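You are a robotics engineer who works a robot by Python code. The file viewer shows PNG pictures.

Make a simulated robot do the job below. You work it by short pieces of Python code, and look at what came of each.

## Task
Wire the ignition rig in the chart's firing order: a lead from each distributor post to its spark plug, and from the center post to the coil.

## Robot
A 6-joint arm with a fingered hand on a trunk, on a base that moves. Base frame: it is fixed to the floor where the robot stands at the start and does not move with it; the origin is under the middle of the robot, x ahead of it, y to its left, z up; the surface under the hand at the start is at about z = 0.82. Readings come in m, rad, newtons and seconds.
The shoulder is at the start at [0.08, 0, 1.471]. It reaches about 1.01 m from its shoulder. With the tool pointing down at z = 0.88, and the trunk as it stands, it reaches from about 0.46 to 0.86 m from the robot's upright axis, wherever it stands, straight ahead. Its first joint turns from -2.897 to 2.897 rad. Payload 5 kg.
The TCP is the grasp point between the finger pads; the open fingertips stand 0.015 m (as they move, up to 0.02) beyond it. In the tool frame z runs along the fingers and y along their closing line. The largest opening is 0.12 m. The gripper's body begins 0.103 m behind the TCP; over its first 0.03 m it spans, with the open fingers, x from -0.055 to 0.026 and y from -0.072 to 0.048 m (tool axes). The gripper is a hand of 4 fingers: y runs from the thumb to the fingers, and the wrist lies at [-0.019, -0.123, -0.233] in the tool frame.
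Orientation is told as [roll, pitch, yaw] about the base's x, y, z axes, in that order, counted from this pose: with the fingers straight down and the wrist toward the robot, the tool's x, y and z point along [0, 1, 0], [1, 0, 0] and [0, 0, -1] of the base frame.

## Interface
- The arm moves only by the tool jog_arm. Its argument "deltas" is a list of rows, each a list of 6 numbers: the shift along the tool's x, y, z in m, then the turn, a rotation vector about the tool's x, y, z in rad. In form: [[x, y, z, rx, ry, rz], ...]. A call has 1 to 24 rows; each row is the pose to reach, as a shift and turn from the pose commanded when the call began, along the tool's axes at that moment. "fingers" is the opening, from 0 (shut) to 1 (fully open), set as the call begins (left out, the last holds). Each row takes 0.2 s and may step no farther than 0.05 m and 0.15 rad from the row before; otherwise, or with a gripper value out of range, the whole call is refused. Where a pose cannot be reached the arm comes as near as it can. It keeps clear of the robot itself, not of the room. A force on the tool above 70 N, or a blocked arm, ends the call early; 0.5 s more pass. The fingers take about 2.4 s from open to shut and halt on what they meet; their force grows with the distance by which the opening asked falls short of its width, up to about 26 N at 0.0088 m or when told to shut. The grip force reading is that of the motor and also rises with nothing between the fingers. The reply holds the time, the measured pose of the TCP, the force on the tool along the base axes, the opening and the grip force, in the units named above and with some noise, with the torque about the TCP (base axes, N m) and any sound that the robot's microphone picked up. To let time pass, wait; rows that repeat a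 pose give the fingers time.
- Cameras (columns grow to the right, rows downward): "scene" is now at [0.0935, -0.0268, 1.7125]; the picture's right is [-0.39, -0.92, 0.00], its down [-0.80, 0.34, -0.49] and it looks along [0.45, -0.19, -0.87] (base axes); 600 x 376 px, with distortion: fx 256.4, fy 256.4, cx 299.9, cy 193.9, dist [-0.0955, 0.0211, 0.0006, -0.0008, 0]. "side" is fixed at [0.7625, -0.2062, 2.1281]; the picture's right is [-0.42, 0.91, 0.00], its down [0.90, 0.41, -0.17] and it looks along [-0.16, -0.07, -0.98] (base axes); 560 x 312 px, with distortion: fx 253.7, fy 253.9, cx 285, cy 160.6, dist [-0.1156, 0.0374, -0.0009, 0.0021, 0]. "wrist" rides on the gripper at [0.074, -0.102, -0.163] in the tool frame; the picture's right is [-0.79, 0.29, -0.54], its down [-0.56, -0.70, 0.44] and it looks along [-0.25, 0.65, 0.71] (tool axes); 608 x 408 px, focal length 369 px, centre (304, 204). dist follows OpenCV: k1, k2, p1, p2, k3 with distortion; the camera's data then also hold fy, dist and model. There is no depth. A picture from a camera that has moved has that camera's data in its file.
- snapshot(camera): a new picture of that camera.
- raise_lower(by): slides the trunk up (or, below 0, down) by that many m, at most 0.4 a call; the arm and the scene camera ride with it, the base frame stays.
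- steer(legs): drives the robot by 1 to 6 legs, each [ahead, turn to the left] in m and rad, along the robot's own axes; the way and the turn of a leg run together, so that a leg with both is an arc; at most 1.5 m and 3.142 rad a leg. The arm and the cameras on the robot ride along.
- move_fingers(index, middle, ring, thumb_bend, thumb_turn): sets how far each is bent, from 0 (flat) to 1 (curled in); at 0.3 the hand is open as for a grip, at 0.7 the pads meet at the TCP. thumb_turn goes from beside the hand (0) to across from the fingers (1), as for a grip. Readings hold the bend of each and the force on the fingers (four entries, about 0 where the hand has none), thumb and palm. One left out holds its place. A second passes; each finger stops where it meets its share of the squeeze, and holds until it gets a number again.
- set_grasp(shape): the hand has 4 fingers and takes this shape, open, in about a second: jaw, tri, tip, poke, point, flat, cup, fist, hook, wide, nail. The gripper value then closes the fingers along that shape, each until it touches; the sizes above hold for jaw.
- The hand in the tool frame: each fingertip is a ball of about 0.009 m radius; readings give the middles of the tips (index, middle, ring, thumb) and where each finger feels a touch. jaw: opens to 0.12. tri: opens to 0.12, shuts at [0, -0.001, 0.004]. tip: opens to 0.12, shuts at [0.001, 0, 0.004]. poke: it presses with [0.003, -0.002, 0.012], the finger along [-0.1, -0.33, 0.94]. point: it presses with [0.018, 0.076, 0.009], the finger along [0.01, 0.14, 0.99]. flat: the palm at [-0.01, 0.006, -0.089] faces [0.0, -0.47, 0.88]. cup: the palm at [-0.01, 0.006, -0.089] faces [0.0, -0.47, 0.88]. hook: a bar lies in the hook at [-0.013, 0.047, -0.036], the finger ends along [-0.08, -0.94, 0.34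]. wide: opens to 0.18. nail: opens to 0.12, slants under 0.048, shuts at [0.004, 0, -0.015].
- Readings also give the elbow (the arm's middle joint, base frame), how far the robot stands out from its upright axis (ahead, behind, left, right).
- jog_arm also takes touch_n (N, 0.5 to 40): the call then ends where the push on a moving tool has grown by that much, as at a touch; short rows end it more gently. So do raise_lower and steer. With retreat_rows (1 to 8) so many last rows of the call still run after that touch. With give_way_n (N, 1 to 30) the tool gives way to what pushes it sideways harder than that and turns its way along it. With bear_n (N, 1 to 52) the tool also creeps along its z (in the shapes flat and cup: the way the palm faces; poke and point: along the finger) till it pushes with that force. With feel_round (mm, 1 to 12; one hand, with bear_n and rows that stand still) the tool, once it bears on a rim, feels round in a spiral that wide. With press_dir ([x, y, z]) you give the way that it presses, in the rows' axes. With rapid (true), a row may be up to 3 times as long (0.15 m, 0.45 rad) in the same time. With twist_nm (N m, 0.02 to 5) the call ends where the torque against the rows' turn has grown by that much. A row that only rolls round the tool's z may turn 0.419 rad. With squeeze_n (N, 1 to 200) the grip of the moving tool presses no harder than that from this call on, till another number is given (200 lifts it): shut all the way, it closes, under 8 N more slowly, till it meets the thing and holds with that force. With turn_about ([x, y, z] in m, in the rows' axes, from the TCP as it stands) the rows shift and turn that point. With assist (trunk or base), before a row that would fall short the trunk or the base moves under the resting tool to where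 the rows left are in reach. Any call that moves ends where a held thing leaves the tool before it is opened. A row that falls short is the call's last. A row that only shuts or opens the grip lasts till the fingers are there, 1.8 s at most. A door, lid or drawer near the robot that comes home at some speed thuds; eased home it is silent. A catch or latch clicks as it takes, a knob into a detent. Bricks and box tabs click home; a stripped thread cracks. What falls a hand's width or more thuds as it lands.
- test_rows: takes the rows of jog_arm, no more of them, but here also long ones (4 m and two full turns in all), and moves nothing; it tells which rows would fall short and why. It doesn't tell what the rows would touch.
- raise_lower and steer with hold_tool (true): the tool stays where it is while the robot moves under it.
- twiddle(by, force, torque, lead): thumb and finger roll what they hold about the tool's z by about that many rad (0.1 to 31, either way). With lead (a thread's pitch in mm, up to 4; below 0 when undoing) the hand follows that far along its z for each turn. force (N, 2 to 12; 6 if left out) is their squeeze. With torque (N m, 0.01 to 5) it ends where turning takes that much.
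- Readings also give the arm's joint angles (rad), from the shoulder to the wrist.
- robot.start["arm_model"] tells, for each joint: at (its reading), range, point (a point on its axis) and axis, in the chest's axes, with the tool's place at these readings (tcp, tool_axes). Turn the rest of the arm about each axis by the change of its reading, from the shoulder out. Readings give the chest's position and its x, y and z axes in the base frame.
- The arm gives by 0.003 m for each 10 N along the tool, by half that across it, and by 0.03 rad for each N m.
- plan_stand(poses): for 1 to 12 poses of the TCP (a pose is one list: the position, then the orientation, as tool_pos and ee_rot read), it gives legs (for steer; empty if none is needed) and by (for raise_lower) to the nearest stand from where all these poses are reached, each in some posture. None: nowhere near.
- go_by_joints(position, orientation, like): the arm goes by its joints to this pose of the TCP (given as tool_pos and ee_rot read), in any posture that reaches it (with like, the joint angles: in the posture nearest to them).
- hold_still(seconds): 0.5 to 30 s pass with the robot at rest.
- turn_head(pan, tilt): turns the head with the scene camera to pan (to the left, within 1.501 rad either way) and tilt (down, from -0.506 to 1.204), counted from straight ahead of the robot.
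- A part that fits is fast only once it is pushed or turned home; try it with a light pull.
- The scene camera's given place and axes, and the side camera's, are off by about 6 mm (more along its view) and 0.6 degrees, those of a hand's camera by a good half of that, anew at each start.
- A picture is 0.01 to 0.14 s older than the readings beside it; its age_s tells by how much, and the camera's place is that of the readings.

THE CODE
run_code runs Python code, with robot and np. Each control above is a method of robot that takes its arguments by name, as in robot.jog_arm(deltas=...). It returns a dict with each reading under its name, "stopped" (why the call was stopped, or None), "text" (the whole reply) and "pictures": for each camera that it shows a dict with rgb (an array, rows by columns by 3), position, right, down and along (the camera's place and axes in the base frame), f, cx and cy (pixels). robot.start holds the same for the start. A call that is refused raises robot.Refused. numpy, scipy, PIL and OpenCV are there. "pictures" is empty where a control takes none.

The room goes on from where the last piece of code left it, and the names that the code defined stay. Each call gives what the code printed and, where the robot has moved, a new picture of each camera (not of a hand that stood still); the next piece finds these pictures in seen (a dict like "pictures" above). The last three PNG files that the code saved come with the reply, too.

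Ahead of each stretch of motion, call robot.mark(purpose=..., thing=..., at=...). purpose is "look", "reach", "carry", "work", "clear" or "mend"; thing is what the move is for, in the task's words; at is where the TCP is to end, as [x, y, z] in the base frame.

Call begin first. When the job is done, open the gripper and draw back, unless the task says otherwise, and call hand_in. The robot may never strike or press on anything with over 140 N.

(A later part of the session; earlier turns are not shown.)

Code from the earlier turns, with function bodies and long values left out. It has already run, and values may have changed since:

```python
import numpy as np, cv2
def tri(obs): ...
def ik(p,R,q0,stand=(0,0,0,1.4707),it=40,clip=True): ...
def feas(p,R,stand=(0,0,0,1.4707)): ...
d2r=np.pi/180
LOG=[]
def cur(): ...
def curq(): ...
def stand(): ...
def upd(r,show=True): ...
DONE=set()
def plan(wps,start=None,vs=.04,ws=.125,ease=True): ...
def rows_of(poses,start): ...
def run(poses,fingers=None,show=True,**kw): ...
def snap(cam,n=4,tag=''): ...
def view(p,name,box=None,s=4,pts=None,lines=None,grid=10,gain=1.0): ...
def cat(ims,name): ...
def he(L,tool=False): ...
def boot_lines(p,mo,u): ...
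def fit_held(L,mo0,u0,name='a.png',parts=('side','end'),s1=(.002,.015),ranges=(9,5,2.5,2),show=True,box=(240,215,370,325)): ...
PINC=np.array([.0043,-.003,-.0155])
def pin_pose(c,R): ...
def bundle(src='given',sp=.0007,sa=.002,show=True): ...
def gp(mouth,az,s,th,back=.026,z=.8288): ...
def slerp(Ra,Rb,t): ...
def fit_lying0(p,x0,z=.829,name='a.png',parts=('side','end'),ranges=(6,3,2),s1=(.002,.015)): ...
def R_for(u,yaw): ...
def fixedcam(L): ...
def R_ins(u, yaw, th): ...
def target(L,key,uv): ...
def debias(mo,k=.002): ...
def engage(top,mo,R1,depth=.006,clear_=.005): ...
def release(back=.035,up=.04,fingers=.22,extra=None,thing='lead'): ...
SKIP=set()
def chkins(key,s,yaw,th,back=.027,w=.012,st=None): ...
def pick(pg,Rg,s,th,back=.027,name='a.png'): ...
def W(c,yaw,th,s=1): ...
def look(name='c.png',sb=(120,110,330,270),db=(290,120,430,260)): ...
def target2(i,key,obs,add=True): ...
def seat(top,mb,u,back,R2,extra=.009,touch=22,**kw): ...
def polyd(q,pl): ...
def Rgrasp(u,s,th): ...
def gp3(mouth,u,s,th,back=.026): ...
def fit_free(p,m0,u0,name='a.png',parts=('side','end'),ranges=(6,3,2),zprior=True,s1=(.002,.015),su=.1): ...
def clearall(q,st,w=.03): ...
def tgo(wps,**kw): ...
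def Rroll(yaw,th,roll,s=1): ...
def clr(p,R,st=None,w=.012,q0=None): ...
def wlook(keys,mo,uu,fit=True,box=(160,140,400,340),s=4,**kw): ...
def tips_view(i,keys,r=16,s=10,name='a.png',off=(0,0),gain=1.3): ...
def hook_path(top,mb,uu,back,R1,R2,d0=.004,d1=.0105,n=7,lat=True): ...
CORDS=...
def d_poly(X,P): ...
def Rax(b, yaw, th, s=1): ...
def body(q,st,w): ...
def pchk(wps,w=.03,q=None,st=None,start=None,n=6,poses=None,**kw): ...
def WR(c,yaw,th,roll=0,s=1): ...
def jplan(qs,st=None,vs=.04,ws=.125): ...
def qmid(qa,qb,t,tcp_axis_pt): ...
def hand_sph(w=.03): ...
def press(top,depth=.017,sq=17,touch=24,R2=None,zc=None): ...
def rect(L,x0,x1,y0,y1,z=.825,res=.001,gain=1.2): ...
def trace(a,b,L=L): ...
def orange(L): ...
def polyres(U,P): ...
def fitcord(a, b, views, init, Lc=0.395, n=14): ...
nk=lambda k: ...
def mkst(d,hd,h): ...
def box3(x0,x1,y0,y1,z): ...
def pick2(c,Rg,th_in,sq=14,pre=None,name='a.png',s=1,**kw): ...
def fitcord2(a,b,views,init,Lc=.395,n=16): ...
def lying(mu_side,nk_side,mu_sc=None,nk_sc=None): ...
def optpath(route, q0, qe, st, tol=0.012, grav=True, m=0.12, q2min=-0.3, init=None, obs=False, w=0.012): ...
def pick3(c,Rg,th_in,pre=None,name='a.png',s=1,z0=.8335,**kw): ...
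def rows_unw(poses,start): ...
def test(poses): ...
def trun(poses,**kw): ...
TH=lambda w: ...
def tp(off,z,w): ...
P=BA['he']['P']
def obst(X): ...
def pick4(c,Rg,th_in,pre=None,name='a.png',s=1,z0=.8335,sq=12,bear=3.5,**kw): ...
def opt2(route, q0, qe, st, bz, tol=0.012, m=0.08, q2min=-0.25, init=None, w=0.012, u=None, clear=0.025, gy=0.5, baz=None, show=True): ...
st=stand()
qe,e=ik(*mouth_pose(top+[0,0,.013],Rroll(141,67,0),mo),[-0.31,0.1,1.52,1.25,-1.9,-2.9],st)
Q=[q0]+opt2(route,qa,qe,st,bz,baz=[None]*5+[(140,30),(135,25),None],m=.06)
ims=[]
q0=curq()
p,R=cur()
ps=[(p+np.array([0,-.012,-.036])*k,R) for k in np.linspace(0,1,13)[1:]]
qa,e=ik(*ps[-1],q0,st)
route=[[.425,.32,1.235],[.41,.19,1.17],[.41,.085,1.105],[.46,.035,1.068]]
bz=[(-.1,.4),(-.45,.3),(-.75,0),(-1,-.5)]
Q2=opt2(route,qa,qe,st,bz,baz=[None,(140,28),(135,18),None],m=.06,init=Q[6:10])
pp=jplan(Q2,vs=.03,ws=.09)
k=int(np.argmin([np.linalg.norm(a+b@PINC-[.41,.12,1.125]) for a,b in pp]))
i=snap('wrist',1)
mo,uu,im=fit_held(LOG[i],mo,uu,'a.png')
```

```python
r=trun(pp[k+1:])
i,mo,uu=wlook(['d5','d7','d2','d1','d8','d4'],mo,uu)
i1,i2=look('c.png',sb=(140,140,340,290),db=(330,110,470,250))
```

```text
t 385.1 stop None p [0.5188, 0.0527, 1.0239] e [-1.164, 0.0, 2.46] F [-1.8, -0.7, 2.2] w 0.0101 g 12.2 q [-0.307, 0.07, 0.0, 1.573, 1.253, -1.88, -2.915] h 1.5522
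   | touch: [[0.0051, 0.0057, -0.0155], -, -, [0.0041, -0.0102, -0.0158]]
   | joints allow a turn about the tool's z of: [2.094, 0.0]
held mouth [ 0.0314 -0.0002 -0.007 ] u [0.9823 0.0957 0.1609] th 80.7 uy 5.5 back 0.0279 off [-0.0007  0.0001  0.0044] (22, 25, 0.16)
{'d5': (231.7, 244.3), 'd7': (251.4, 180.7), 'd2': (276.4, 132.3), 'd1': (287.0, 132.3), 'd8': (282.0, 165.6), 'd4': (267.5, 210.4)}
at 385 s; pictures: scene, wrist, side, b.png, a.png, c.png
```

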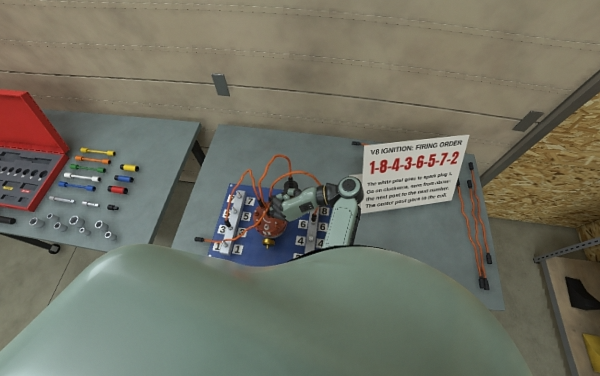

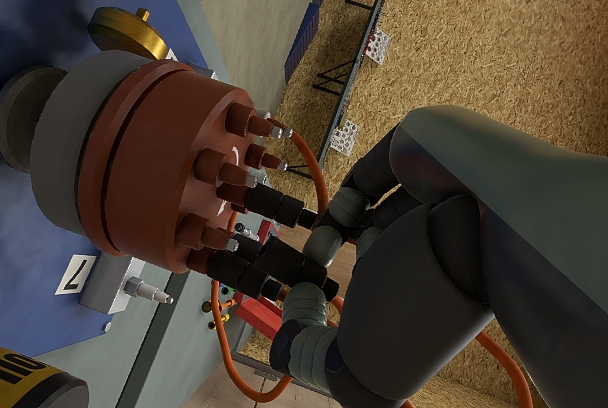

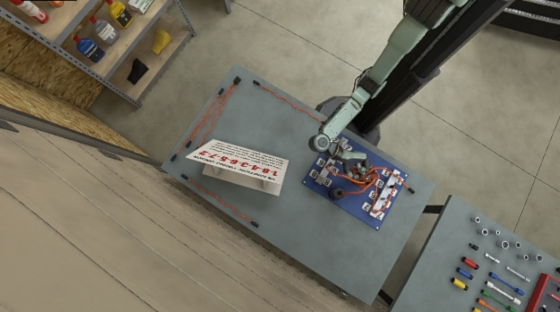

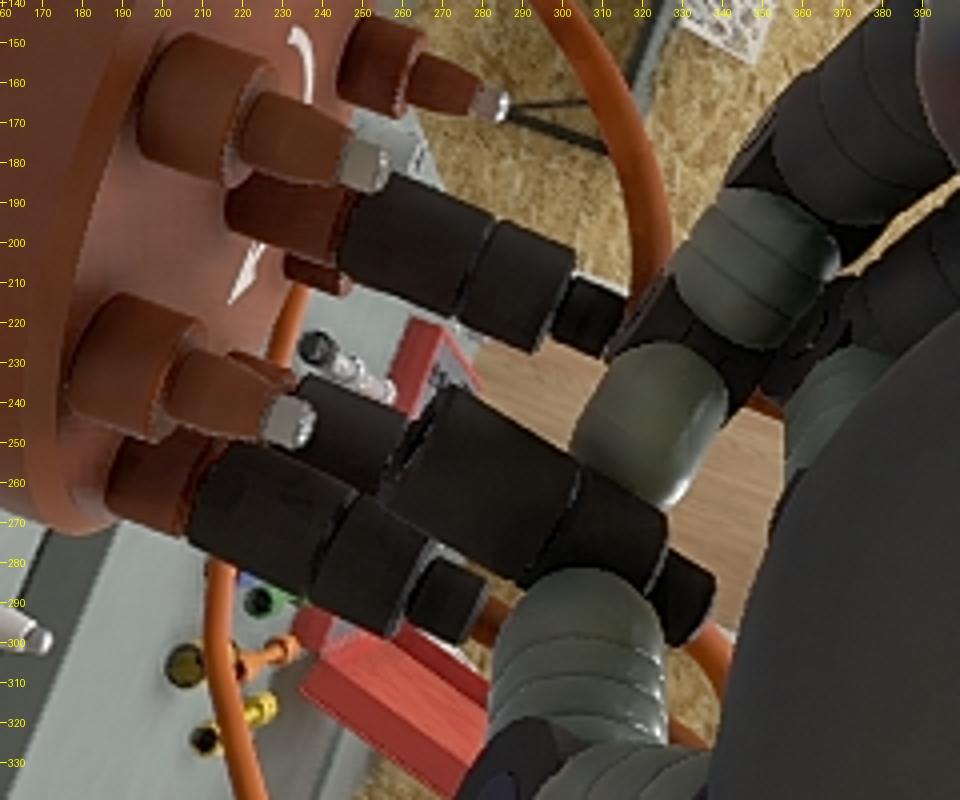

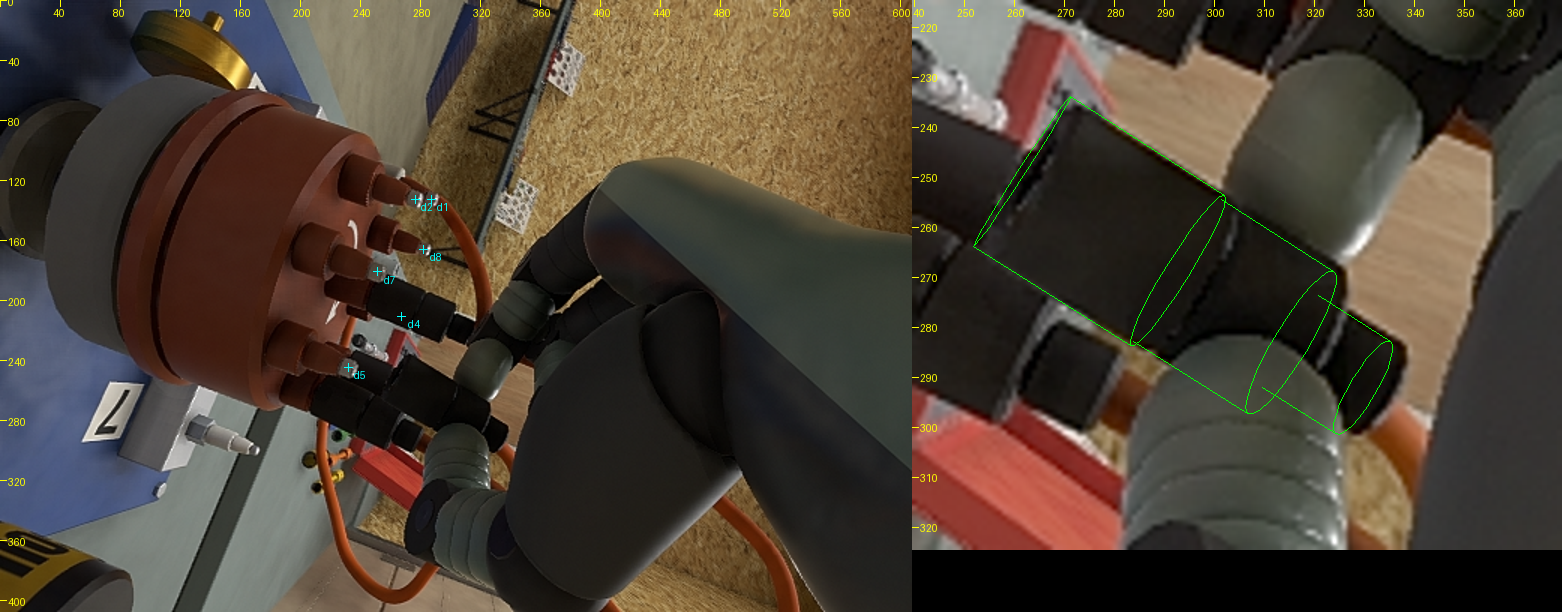

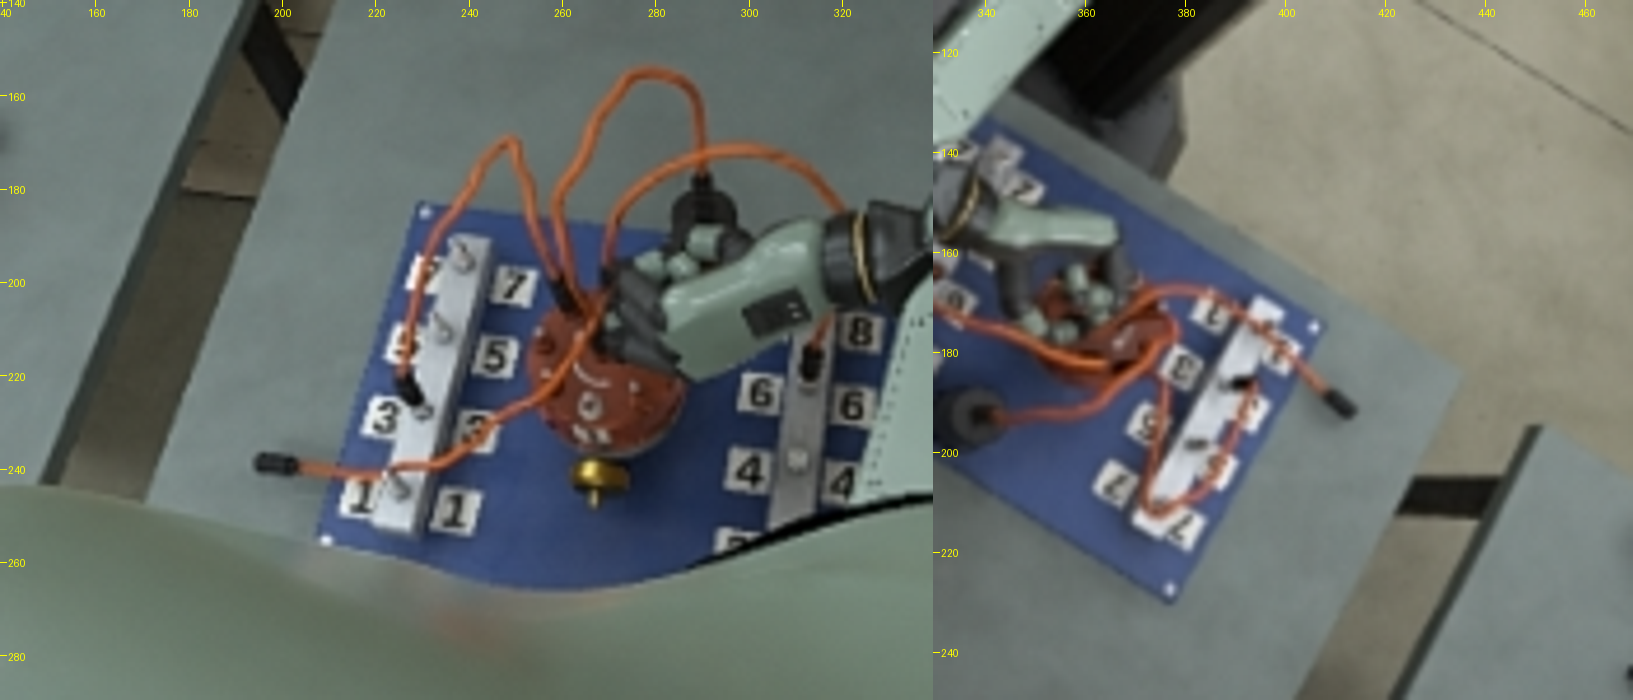

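```python
tips_view(i,['d5','d7','d8','d2'],r=16,s=11,name='b.png')
mo0=mo-.0016*uu
mo,uu,im=fit_held(LOG[i],mo0,uu,None,ranges=(2.5,2,2))
im=view(LOG[i]['p'],'a.png',(245,220,350,315),9,lines=boot_lines(he(LOG[i],True),mo,uu),gain=2.2)
```

```text
held mouth [ 0.0311 -0.0013 -0.0086] u [0.9935 0.0529 0.1011] th 84.2 uy 3.0 back 0.027 off [-0.0005  0.0002  0.0045] (22, 25, 0.27)
at 385 s; pictures: b.png, a.png
```

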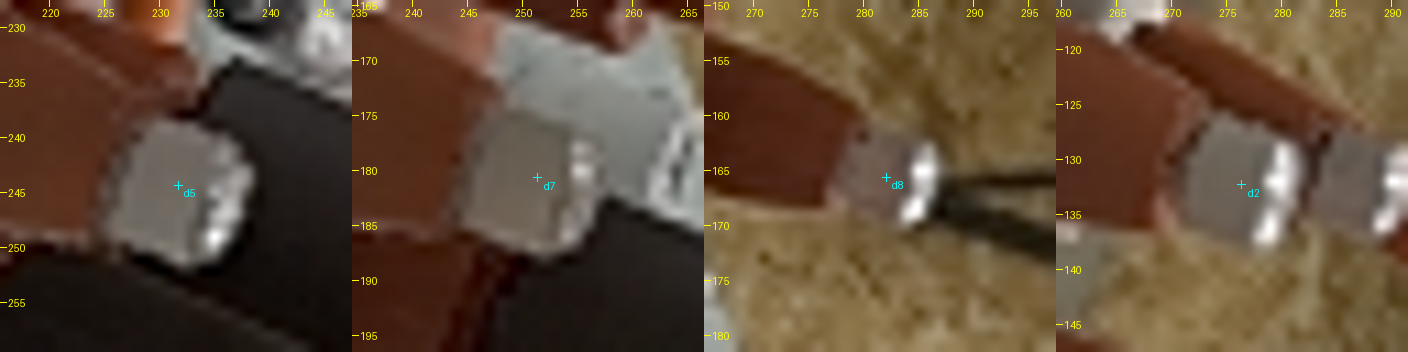

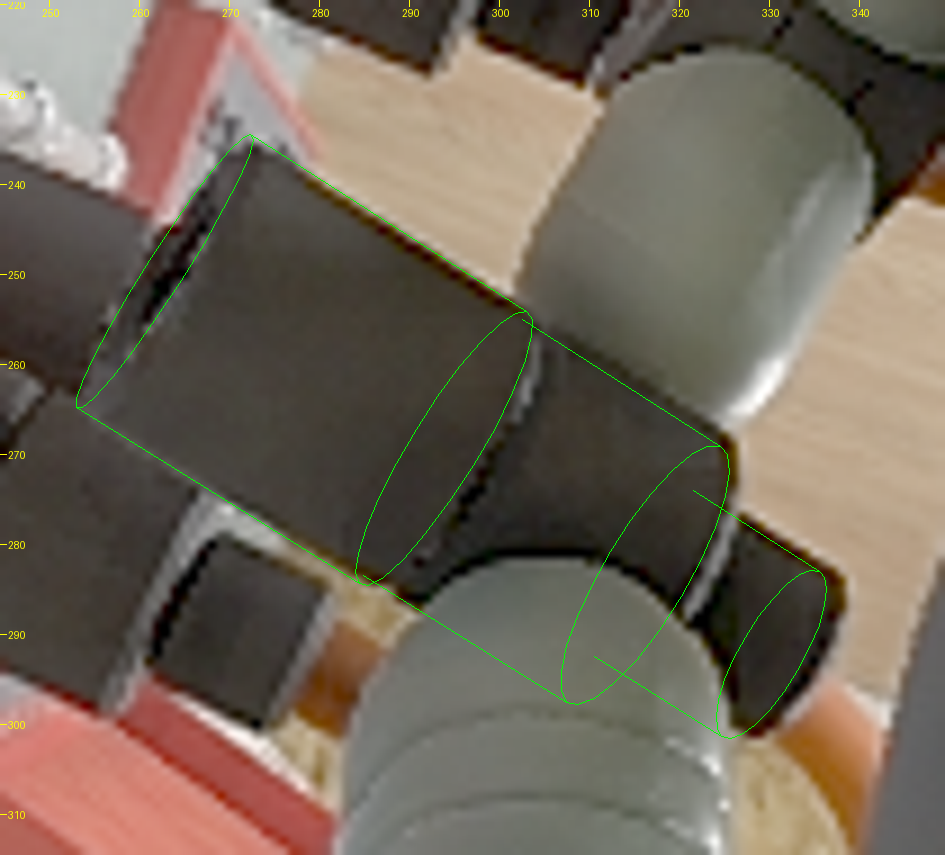

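```python
mo=mo-.0005*uu
top=target2(i,'d5',{'d5':(231.6,244.7),'d7':(250.8,181.2),'d8':(281.9,165.5),'d2':(276.2,132.2)})
p,R1=cur();mb=debias(mo,.0012);back=.0265
R2=Rroll(140,69,0)
A,B=hook_path(top,mb,uu,back,R1,R2,n=4)
SKIP.add('d5')
ps=plan([A[0]],vs=.004,ws=.06,ease=False)+A[1:]+B
pchk(None,poses=ps,w=.012)
robot.mark(purpose='work',thing='lead 5 boot onto distributor post 5',at=(ps[-1][0]-[0,0,.008]).round(3).tolist())
r=trun(ps,touch_n=8)
i=snap('wrist',1);view(LOG[i]['p'],'a.png',(180,170,380,330),5,gain=1.6)
```

```text
pnp res 0.3 shift [ 0.0001 -0.0003  0.0001]
tilt 18 az 41
rows 11 bad [9, 10] marg 0.0 jump 0.01 q2min 0.06 [('dc', (4, 0, 6)), ('cB', (6, 0, 2)), ('d6', (12, 24, 6)), ('d2', (15, 20, 10)), ('cC', (15, 24, 3)), ('d7', (16, 18, 10))] qend [-0.29  0.06  1.49  1.26 -1.85 -3.  ]
t 387.8 stop None p [0.517, 0.0518, 1.0026] e [-1.191, 0.0, 2.445] F [0.9, 1.6, 0.2] w 0.01 g 11.9 q [-0.291, 0.058, 0.0, 1.503, 1.255, -1.85, -3.005] h 1.5516
   | touch: [[0.0048, 0.0059, -0.0156], -, -, [0.0027, -0.0114, -0.0172]]
   | joints allow a turn about the tool's z of: [2.094, 0.0]
at 388 s; pictures: scene, wrist, side, a.png
```

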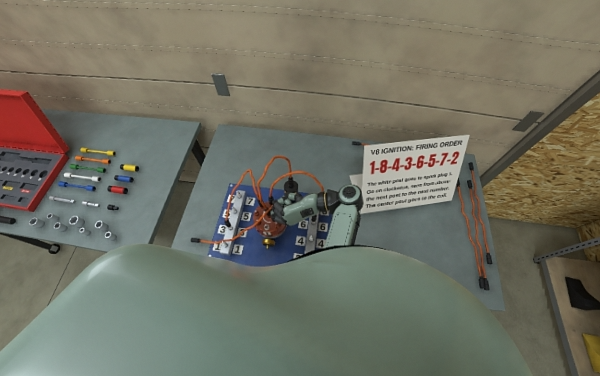

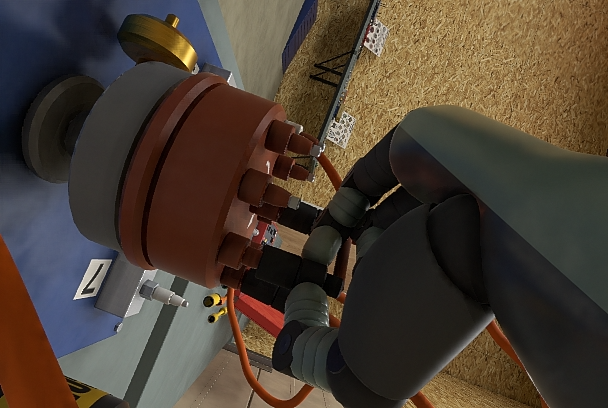

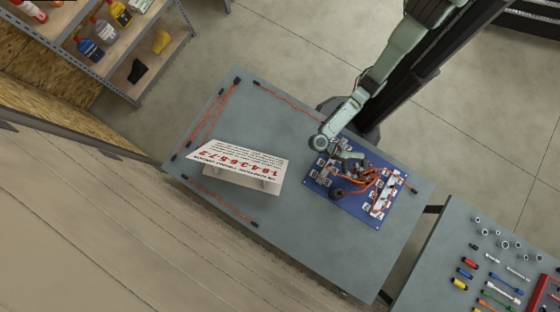

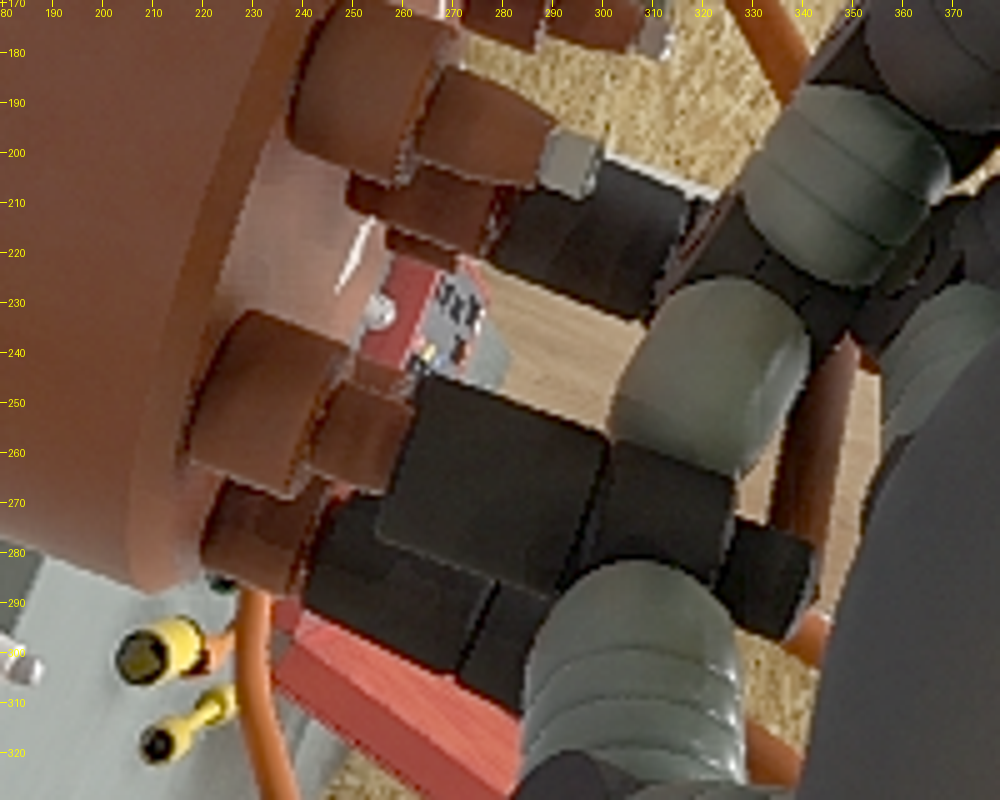

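```python
r=press(top,depth=.016,R2=Rroll(140,65.5,0))
i=snap('wrist',1);view(LOG[i]['p'],'a.png',(180,170,380,330),5,gain=1.6)
```

```text
pinch-top [-0.0017 -0.0008  0.0203]
rows 6 bad [] marg 0.0 jump 0.05 q2min 0.06 [('d2', (4, 20, 5)), ('dc', (5, 22, 5)), ('d7', (9, 0, 5))] qend [-0.31  0.07  1.48  1.21 -1.83 -3.  ]
t 389.3 stop None p [0.5155, 0.0534, 0.9893] e [-1.156, 0.002, 2.446] F [-1.3, -0.3, 14.2] w 0.009 g 17.1 q [-0.304, 0.065, 0.0, 1.48, 1.222, -1.838, -3.004] h 1.5521
   | touch: [[0.0068, 0.0059, -0.0157], -, -, [0.0, -0.0092, -0.0163]]
   | joints allow a turn about the tool's z of: [2.094, 0.0]
   | heard: snap
at 389 s; pictures: scene, wrist, side, a.png
```

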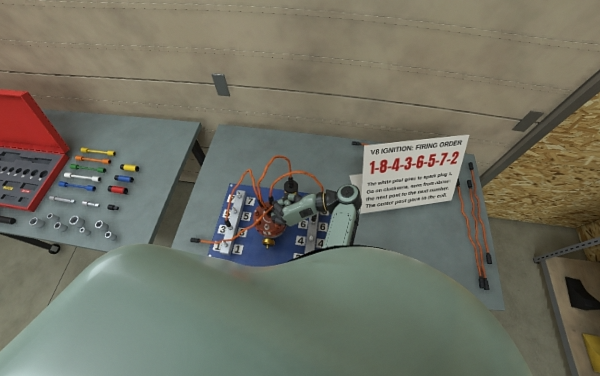

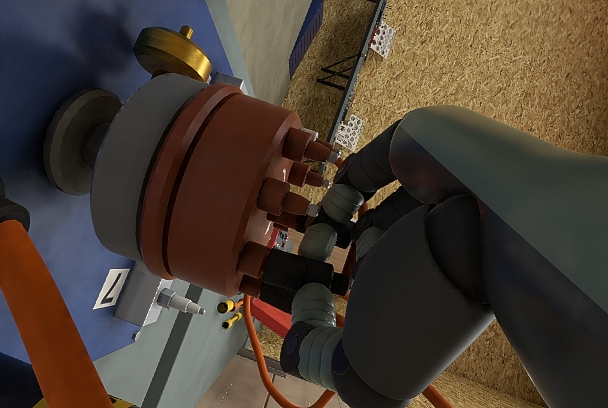

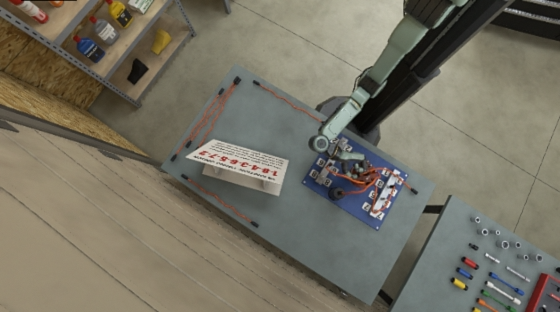

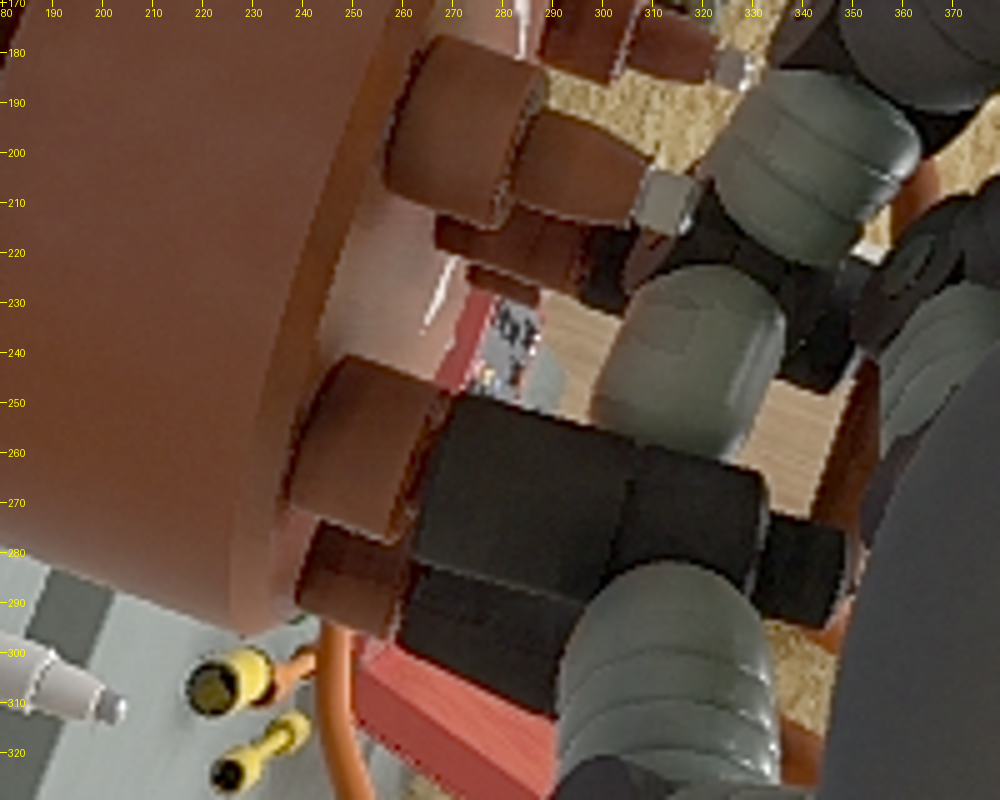

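```python
DONE.add('d5');p,R=cur();bk=-R[:,2]*[1,1,0];bk/=np.linalg.norm(bk);Z=np.array([0,0,1.])
wps=[(p+Z*.006+bk*.002,R),(p+Z*.013+bk*.02,Rroll(139,64,0)),(p+Z*.025+bk*.05,Rroll(136,58,2)),(p+Z*.05+bk*.10,Rroll(125,45,8))]
ps=plan(wps,vs=.014,ws=.08,ease=False);pchk(None,poses=ps,w=.022);print(test(ps))
robot.mark(purpose='clear',thing='lead 5 boot on distributor post 5',at=ps[-1][0].round(3).tolist())
r=upd(robot.jog_arm(deltas=[rows_of([(p+Z*.003,R)],(p,R))[0]],fingers=.18))
r=run(ps);SKIP.discard('d5')
i1,i2=look('c.png',sb=(160,140,340,290),db=(320,120,450,240))
i=snap('wrist',1);view(LOG[i]['p'],'a.png',None,1.6,grid=40,gain=1.3)
```

```text
rows 9 bad [7, 8] marg 0.0 jump 0.08 q2min -0.04 [('dc', (9, 18, 0)), ('d7', (10, 24, 1)), ('d2', (14, 0, 0)), ('cB', (14, 22, 0)), ('d6', (26, 24, 0)), ('d1', (29, 20, 0))] qend [-0.12 -0.04  1.88  1.15 -2.01 -2.42]
would fall short: row 9, 10 (row 9: joint 5 at its end (1 is at the shoulder); short by 0.008 m and 0.035 rad; the last pose is in reach with the trunk moved by -0.55 m; with assist the robot looks for a place from which the rows are in reach)
t 390.0 stop None p [0.5178, 0.0519, 0.9869] e [-1.153, 0.0, 2.445] F [-1.1, -0.3, 0.6] w 0.0109 g 0.1 q [-0.304, 0.066, 0.0, 1.473, 1.218, -1.836, -3.007] h 1.5526
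   | touch: [[0.0076, 0.0069, -0.0137], -, -, [0.0005, -0.0099, -0.0169]]
   | joints allow a turn about the tool's z of: [2.094, 0.0]
t 392.1 stop None p [0.4588, -0.0132, 1.0321] e [-0.839, -0.117, 2.225] F [-0.1, -0.5, -0.2] w 0.0236 g 0.1 q [-0.145, -0.044, 0.0, 1.855, 1.15, -2.014, -2.501] h 1.5528
   | out of reach, approached as far as the arm can: row 9 (row 9: joint 5 at its end (1 is at the shoulder); short by 0.015 m and 0.07 rad)
   | joints allow a turn about the tool's z of: [1.222, 0.0]
at 392 s; pictures: scene, wrist, side, c.png, a.png
```

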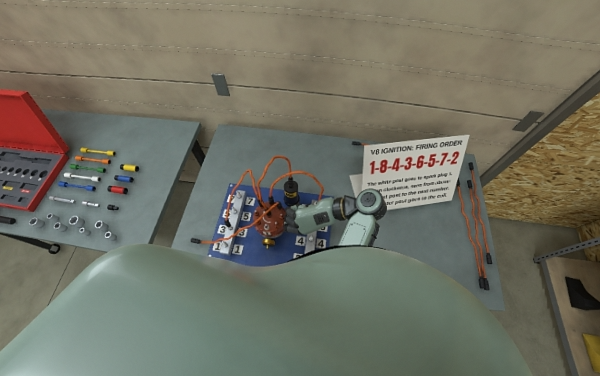

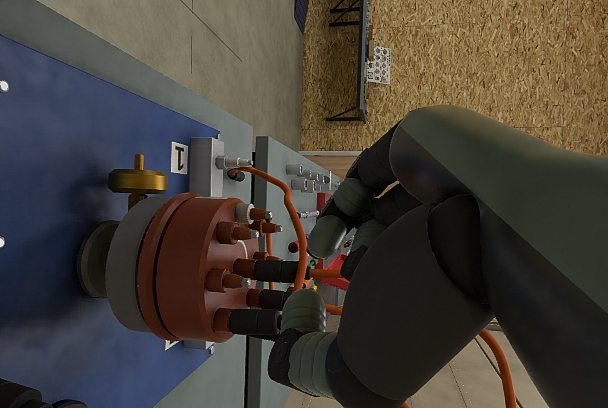

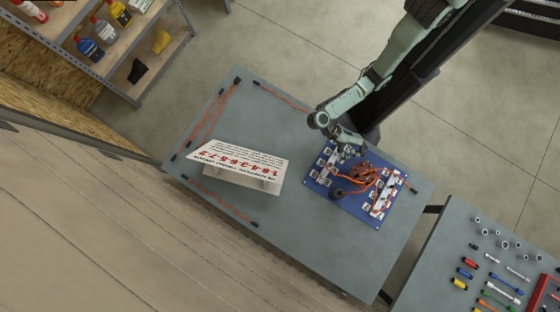

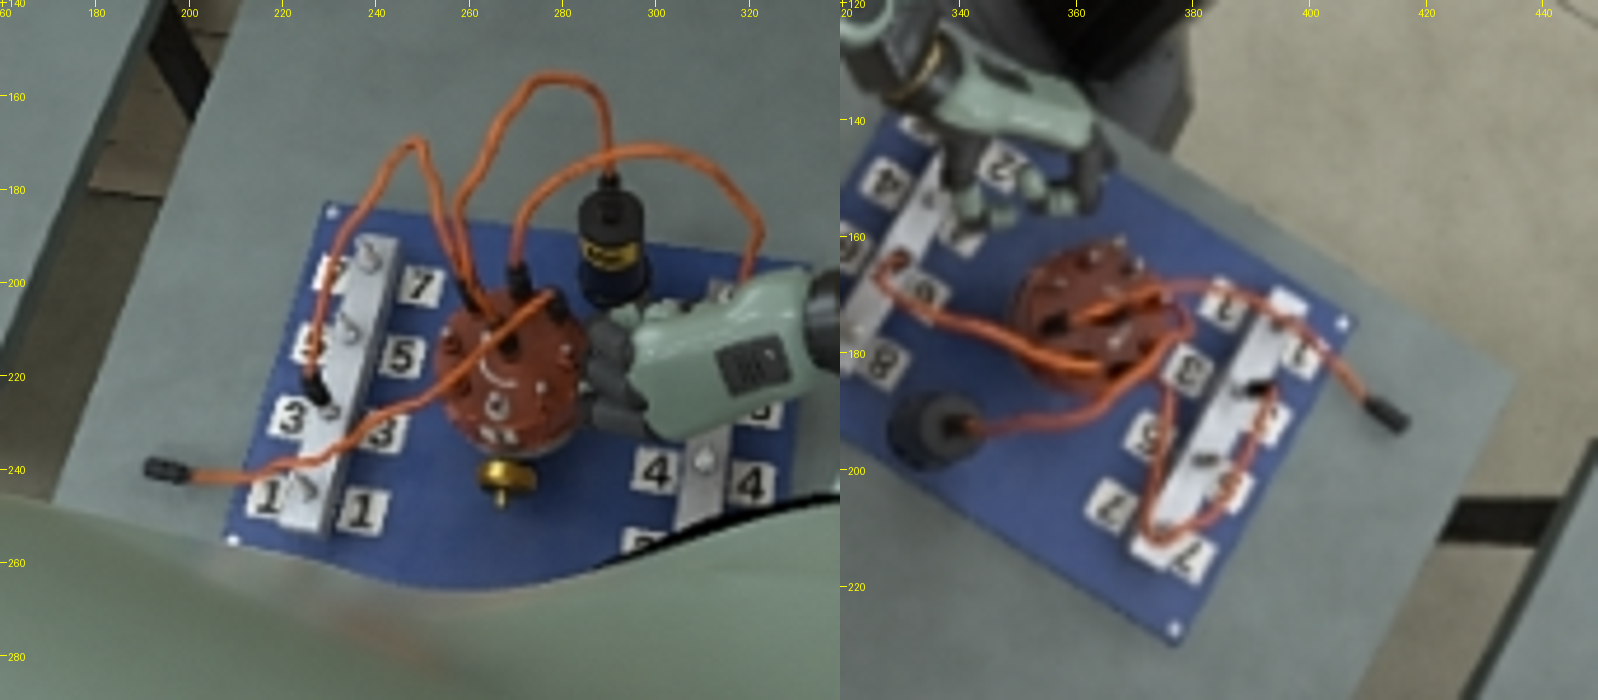

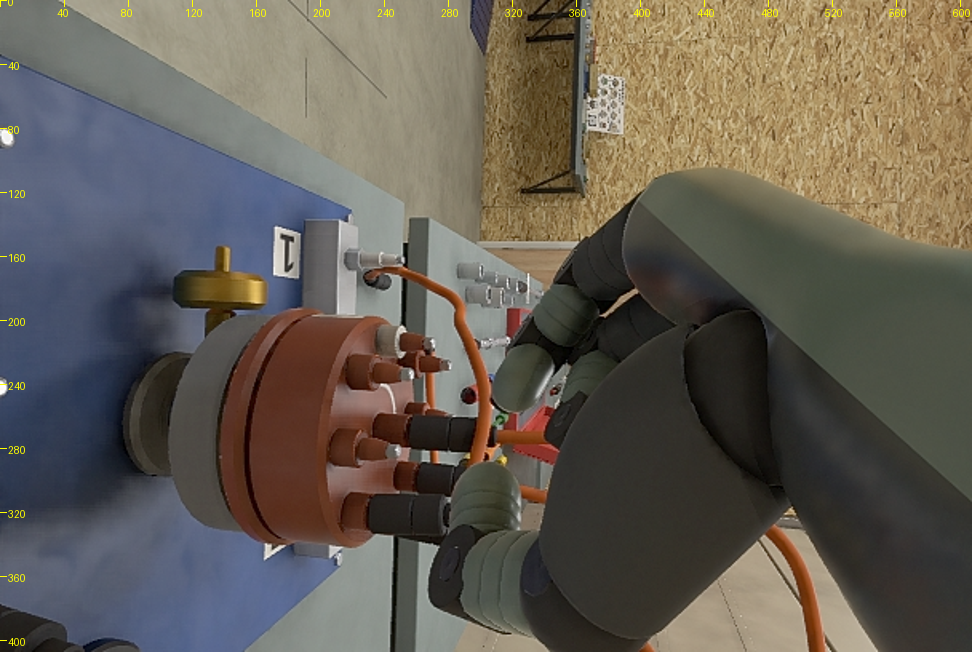

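```python
S=fixedcam(LOG[i1]);D=fixedcam(LOG[i2]);W=he(LOG[i])
ma,_=tri([(S,(190.6,240)),(D,(416.5,192.6))]);na,_=tri([(S,(200,241)),(D,(410,188.3))]);print(ma,na)
m=ma;u=(ma-na)/np.linalg.norm(ma-na);print('az',np.arctan2(u[1],u[0])/d2r,'pitch',np.arcsin(-u[2])/d2r)
CORDS['B']=fitcord2(nk('dc'),nk('coil'),[(S,[(261,200),(258,187),(263,174),(270,160),(277,156),(285,158),(289,168)],.002),(D,[(374,171),(379,174),(374,180),(365,189),(353,193)],.003)],CORDS['B'][1:-1])
CORDS['A']=fitcord2(nk('p3'),nk('d3'),[(S,[(226,212),(229,198),(236,185),(243,173),(247.5,170),(251,177),(254,189)],.002),(D,[(392,193),(389,201),(383,208),(374,212),(372.5,206),(375,193)],.003)],CORDS['A'][1:-1])
CORDS['H']=fitcord2(nk('d5'),na,[(S,[(268,209),(258,218),(249,225),(240,229),(228,237),(213,241)],.002),(D,[(362,173),(372,170),(383,168.5),(392,172),(400,177),(406,184)],.003),(W,[(300,285),(304,245),(299,220),(288,200),(283,185),(265,174),(240,168)],.002)],[[.47,.08,1.02],[.43,.17,.97],[.41,.27,.89]])
print(CORDS['A'].round(3));print(CORDS['B'].round(3));print(CORDS['H'].round(3))
t5=P['p5']+[0,0,.0025];SKIP.update({'p5','cA','cH'})
for yaw in (-30,-15,0,15,30,45):
    for th in (45,60):
        R1=Rroll(yaw,th,0);pr=pin_pose(t5+[0,0,.011],R1);q=feas(*pr,stand());print(yaw,th,clr(*pr),None if q is None else q.round(2))
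SKIP.clear()
```

```text
[0.4278 0.3982 0.8303] [0.4227 0.3562 0.836 ]
az 83.01111937390993 pitch 7.600948647162382
cost 270.4
cost 204.7
cost 5.6
[[0.47  0.235 0.932]
 [0.49  0.212 0.941]
 [0.511 0.189 0.951]
 [0.532 0.167 0.961]
 [0.555 0.148 0.972]
 [0.581 0.138 0.986]
 [0.607 0.144 1.004]
 [0.625 0.16  1.02 ]
 [0.606 0.183 1.024]
 [0.576 0.195 1.02 ]
 [0.545 0.206 1.017]
 [0.513 0.211 1.012]
 [0.484 0.205 1.007]
 [0.491 0.172 1.007]
 [0.504 0.137 1.008]
 [0.519 0.103 1.009]]
[[0.483 0.075 1.015]
 [0.503 0.085 1.038]
 [0.524 0.07  1.057]
 [0.544 0.048 1.074]
 [0.564 0.027 1.09 ]
 [0.585 0.011 1.109]
 [0.603 0.02  1.131]
 [0.595 0.046 1.146]
 [0.568 0.067 1.144]
 [0.537 0.08  1.135]
 [0.509 0.084 1.118]
 [0.522 0.069 1.093]
 [0.543 0.053 1.07 ]
 [0.566 0.036 1.048]
 [0.589 0.019 1.026]
 [0.611 0.002 1.004]]
[[0.51  0.039 1.009]
 [0.493 0.058 1.013]
 [0.476 0.079 1.013]
 [0.458 0.099 1.008]
 [0.444 0.119 0.997]
 [0.433 0.14  0.985]
 [0.426 0.164 0.975]
 [0.42  0.185 0.961]
 [0.415 0.205 0.943]
 [0.41  0.224 0.925]
 [0.408 0.245 0.909]
 [0.408 0.267 0.893]
 [0.41  0.288 0.877]
 [0.414 0.31  0.862]
 [0.418 0.333 0.849]
 [0.423 0.356 0.836]]
-30 45 None None
-30 60 None None
-15 45 ([('p3', (14, 3)), ('p7', (25, 0)), ('railL', (42, 24))], 0.42, 0.69) [-1.5   0.69  0.47 -0.89 -1.59  1.07]
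-15 60 None None
0 45 ([('p3', (6, 4)), ('p7', (30, 0)), ('railL', (42, 24))], 0.49, 0.46) [-1.52  0.46  0.88 -0.96 -1.52  0.79]
0 60 None None
15 45 ([('p3', (-5, 4)), ('p7', (38, 0)), ('railL', (42, 24))], 0.64, 0.31) [-1.53  0.31  1.12 -0.99 -1.36  0.58]
15 60 ([('p3', (-4, 4)), ('p7', (38, 0)), ('railL', (43, 24))], 0.57, 0.44) [-1.59  0.44  0.77 -1.18 -1.44  0.66]
30 45 ([('p3', (-4, 4)), ('railL', (42, 24)), ('p7', (47, 18))], 0.84, 0.17) [-1.51  0.17  1.31 -0.95 -1.16  0.36]
30 60 ([('p3', (-11, 4)), ('railL', (43, 24)), ('p7', (47, 24))], 0.76, 0.25) [-1.59  0.25  1.07 -1.21 -1.24  0.47]
45 45 ([('p3', (-8, 5)), ('railL', (42, 24)), ('cap', (48, 21))], 1.08, 0.06) [-1.46  0.06  1.44 -0.85 -0.93  0.11]
45 60 ([('p3', (-12, 5)), ('railL', (43, 24)), ('p1', (43, 16))], 1.02, 0.1) [-1.55  0.1   1.27 -1.21 -0.99  0.3 ]
at 392 s; pictures: none, as the robot has not moved
```

```python
CORDS['B']=fitcord2(nk('dc'),nk('coil'),[(S,[(261,200),(258,187),(263,174),(270,160),(277,156),(285,158),(289,168)],.002),(D,[(374,171),(379,174),(374,180),(365,189),(353,193)],.003)],[[.478,.09,1.08],[.52,.08,1.15],[.575,.04,1.15],[.605,.01,1.07]])
CORDS['A']=fitcord2(nk('p3'),nk('d3'),[(S,[(226,212),(229,198),(236,185),(243,173),(247.5,170),(251,177),(254,189)],.002),(D,[(392,193),(389,201),(383,208),(374,212),(372.5,206),(375,193)],.003)],[[.54,.225,.94],[.60,.215,.97],[.60,.18,1.04],[.555,.14,1.067],[.525,.11,1.04]])
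print(CORDS['A'].round(3).tolist());print(CORDS['B'].round(3).tolist())
SKIP.update({'p5','cA','cH'});s0=stand()
for h in (1.55,1.47,1.40):
  stt=(*s0[:3],h)
  for yaw in (-25,-15,-5):
    for th in (45,60):
        R1=Rroll(yaw,th,0);pr=pin_pose(t5+[0,0,.011],R1);q=feas(*pr,stt);print(h,yaw,th,clr(*pr,stt),None if q is None else q.round(2))
SKIP.clear()
c=m-.026*u
for h in (1.55,1.42):
  for th in (66,75,85): pr=WR(c,-7,th-90-7.6*0);print(h,th,clr(*pr,(*s0[:3],h),w=.034))
```

```text
cost 12.2
cost 13.5
[[0.47, 0.235, 0.932], [0.496, 0.239, 0.931], [0.522, 0.241, 0.931], [0.548, 0.24, 0.933], [0.573, 0.232, 0.936], [0.595, 0.221, 0.942], [0.616, 0.209, 0.953], [0.631, 0.196, 0.97], [0.639, 0.181, 0.99], [0.638, 0.167, 1.011], [0.627, 0.152, 1.028], [0.607, 0.141, 1.038], [0.581, 0.135, 1.04], [0.557, 0.129, 1.035], [0.537, 0.117, 1.023], [0.519, 0.103, 1.009]]
[[0.483, 0.075, 1.015], [0.48, 0.081, 1.041], [0.48, 0.086, 1.067], [0.486, 0.092, 1.093], [0.497, 0.094, 1.117], [0.513, 0.089, 1.137], [0.532, 0.077, 1.151], [0.555, 0.067, 1.159], [0.579, 0.056, 1.16], [0.598, 0.041, 1.151], [0.611, 0.026, 1.134], [0.618, 0.015, 1.111], [0.62, 0.009, 1.085], [0.619, 0.006, 1.058], [0.615, 0.004, 1.031], [0.611, 0.002, 1.004]]
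1.55 -25 45 None None
1.55 -25 60 None None
1.55 -15 45 ([('p3', (14, 3)), ('p7', (25, 0)), ('railL', (42, 24))], 0.4, 0.67) [-1.5   0.67  0.5  -0.89 -1.61  1.05]
1.55 -15 60 None None
1.55 -5 45 ([('p3', (9, 21)), ('p7', (28, 0)), ('railL', (42, 24))], 0.44, 0.52) [-1.51  0.52  0.79 -0.95 -1.57  0.86]
1.55 -5 60 None None
1.47 -25 45 ([('p3', (19, 3)), ('p7', (22, 20)), ('railL', (42, 24))], 0.12, 0.65) [-1.47  0.65  0.79 -0.88 -1.89  0.94]
1.47 -25 60 None None
1.47 -15 45 ([('p3', (14, 3)), ('p7', (25, 0)), ('railL', (42, 24))], 0.19, 0.55) [-1.5   0.55  0.98 -0.93 -1.82  0.77]
1.47 -15 60 ([('p3', (15, 3)), ('p7', (22, 20)), ('railL', (43, 24))], 0.22, 0.82) [-1.52  0.82  0.34 -1.   -1.79  0.91]
1.47 -5 45 ([('p3', (9, 21)), ('p7', (28, 0)), ('railL', (42, 24))], 0.27, 0.45) [-1.51  0.45  1.14 -0.97 -1.73  0.63]
1.47 -5 60 ([('p3', (10, 21)), ('p7', (27, 0)), ('railL', (43, 24))], 0.24, 0.6) [-1.55  0.6   0.76 -1.09 -1.77  0.66]
1.4 -25 45 None None
1.4 -25 60 None None
1.4 -15 45 ([('p3', (14, 3)), ('p7', (25, 0)), ('railL', (42, 24))], 0.06, 0.54) [-1.5   0.54  1.2  -0.99 -1.94  0.59]
1.4 -15 60 ([('p3', (15, 3)), ('p7', (22, 20)), ('railL', (43, 24))], 0.04, 0.66) [-1.52  0.66  0.86 -1.1  -1.97  0.58]
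1.4 -5 45 ([('p3', (9, 21)), ('p7', (28, 0)), ('railL', (42, 24))], 0.16, 0.45) [-1.51  0.45  1.34 -1.   -1.85  0.45]
1.4 -5 60 ([('p3', (10, 21)), ('p7', (27, 0)), ('railL', (43, 24))], 0.13, 0.55) [-1.55  0.55  1.06 -1.15 -1.88  0.43]
1.55 66 ([('cH', (-5, 8)), ('table', (4, 24)), ('board', (5, 22))], 1.18, 0.1)
1.55 75 ([('cH', (0, 7)), ('table', (3, 24)), ('board', (12, 22))], 1.06, 0.16)
1.55 85 ([('table', (3, 24)), ('cH', (5, 7)), ('board', (21, 22))], 0.9, 0.25)
1.42 66 ([('cH', (-5, 8)), ('table', (4, 24)), ('board', (5, 22))], 0.88, 0.04)
1.42 75 ([('cH', (0, 7)), ('table', (3, 24)), ('board', (12, 22))], 0.72, 0.11)
1.42 85 ([('table', (3, 24)), ('cH', (5, 7)), ('board', (21, 22))], 0.57, 0.2)
at 392 s; pictures: none, as the robot has not moved
```

```python
st=stand();q0=curq();az=83
pre=WR(np.r_[c[:2],.872+.07],az-90,-10)
qe,e=ik(*pre,[-1.3,.2,1.3,0,-.9,.7],st);print(qe.round(2),e)
Q=opt2([[.40,-.005,1.06],[.345,.10,1.075],[.35,.23,1.05],[.40,.34,1.0]],q0,qe,st,None,tol=.02,m=.04,w=.034,clear=.03)
poses=jplan(Q);pchk(None,poses=poses,w=.034);t=test(poses);print(t)
```

```text
[-1.69  0.15  1.52 -0.56 -1.31  1.32] 2.9553013921373725e-07
[-0.31 -0.14  2.16  0.89 -1.97 -1.63] [ 0.4   -0.005  1.06 ] boot [-0.95  0.01 -0.32] g [ 0.23 -0.13  0.96] yaw 95
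[-0.74 -0.15  2.26  0.68 -1.93 -0.81] [0.345 0.1   1.075] boot [-0.95  0.29  0.08] g [-0.19  0.03  0.98] yaw 76
[-1.18 -0.03  2.1   0.38 -1.74 -0.06] [0.35 0.23 1.05] boot [-0.7   0.69  0.19] g [-0.3   0.25  0.92] yaw 52
[-1.48  0.11  1.8  -0.07 -1.49  0.65] [0.4  0.34 1.  ] boot [-0.23  0.97  0.09] g [-0.2   0.25  0.95] yaw 18
rows 25 bad [] marg 0.0 jump 0.2 q2min -0.15 [('cB', (52, 22, 8)), ('dc', (63, 22, 7)), ('cC', (66, 3, 0)), ('p3', (69, 22, 18)), ('d2', (69, 24, 0)), ('p6', (70, 3, 0))] qend [-1.69  0.15  1.52 -0.56 -1.31  1.32]
every row is in reach
at 392 s; pictures: scene, wrist, side
```

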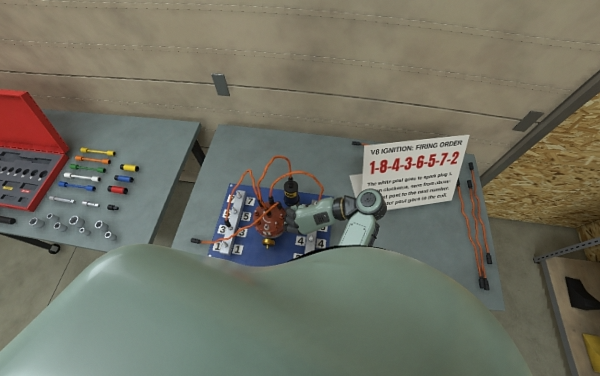

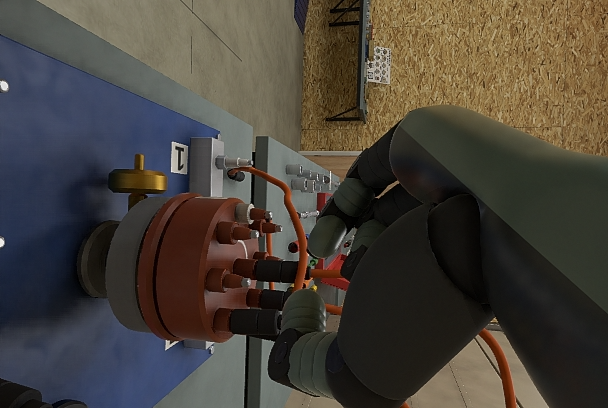

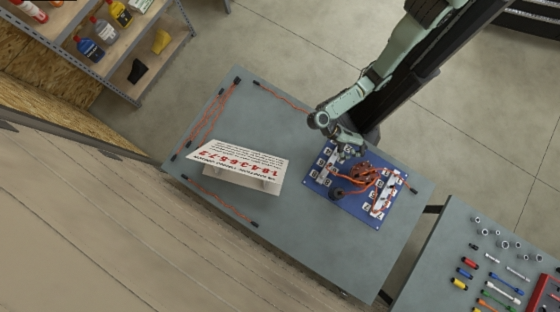

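```python
robot.mark(purpose='reach',thing='stiff end of lead 5',at=[round(c[0],3),round(c[1],3),.817])
r=run(poses,fingers=.28);r=upd(robot.raise_lower(by=-.07))
iw=snap('wrist',2);view(LOG[iw]['p'],'b.png',None,1.6,grid=40)
m,u=fit_free(he(LOG[iw]),m,u,'a.png',ranges=(16,8,4,2))
```

```text
t 395.1 stop None p [0.339, 0.1566, 1.0486] e [0.286, 0.15, 1.153] F [-0.5, 0.3, -0.1] w 0.0329 g 0.1 q [-0.956, -0.113, 0.0, 2.22, 0.55, -1.859, -0.457] h 1.5524
   | joints allow a turn about the tool's z of: [1.222, -0.349]
t 397.9 stop None p [0.4305, 0.372, 0.9258] e [0.177, -0.004, -0.122] F [-0.3, -0.4, 0.2] w 0.0329 g 0.0 q [-1.689, 0.155, 0.0, 1.515, -0.565, -1.302, 1.319] h 1.5524
   | joints allow a turn about the tool's z of: [1.92, -3.84]
t 399.3 stop None p [0.4304, 0.3721, 0.8545] e [0.177, -0.002, -0.12] F [-0.3, 0.6, -0.7] w 0.0329 g 0.1 q [-1.689, 0.154, 0.0, 1.518, -0.564, -1.302, 1.316] h 1.4818
mouth [0.4272 0.3971 0.8285] az 76.1 pitch 6.9 (25, 25, 0.28)
at 399 s; pictures: scene, wrist, side, b.png, a.png
```

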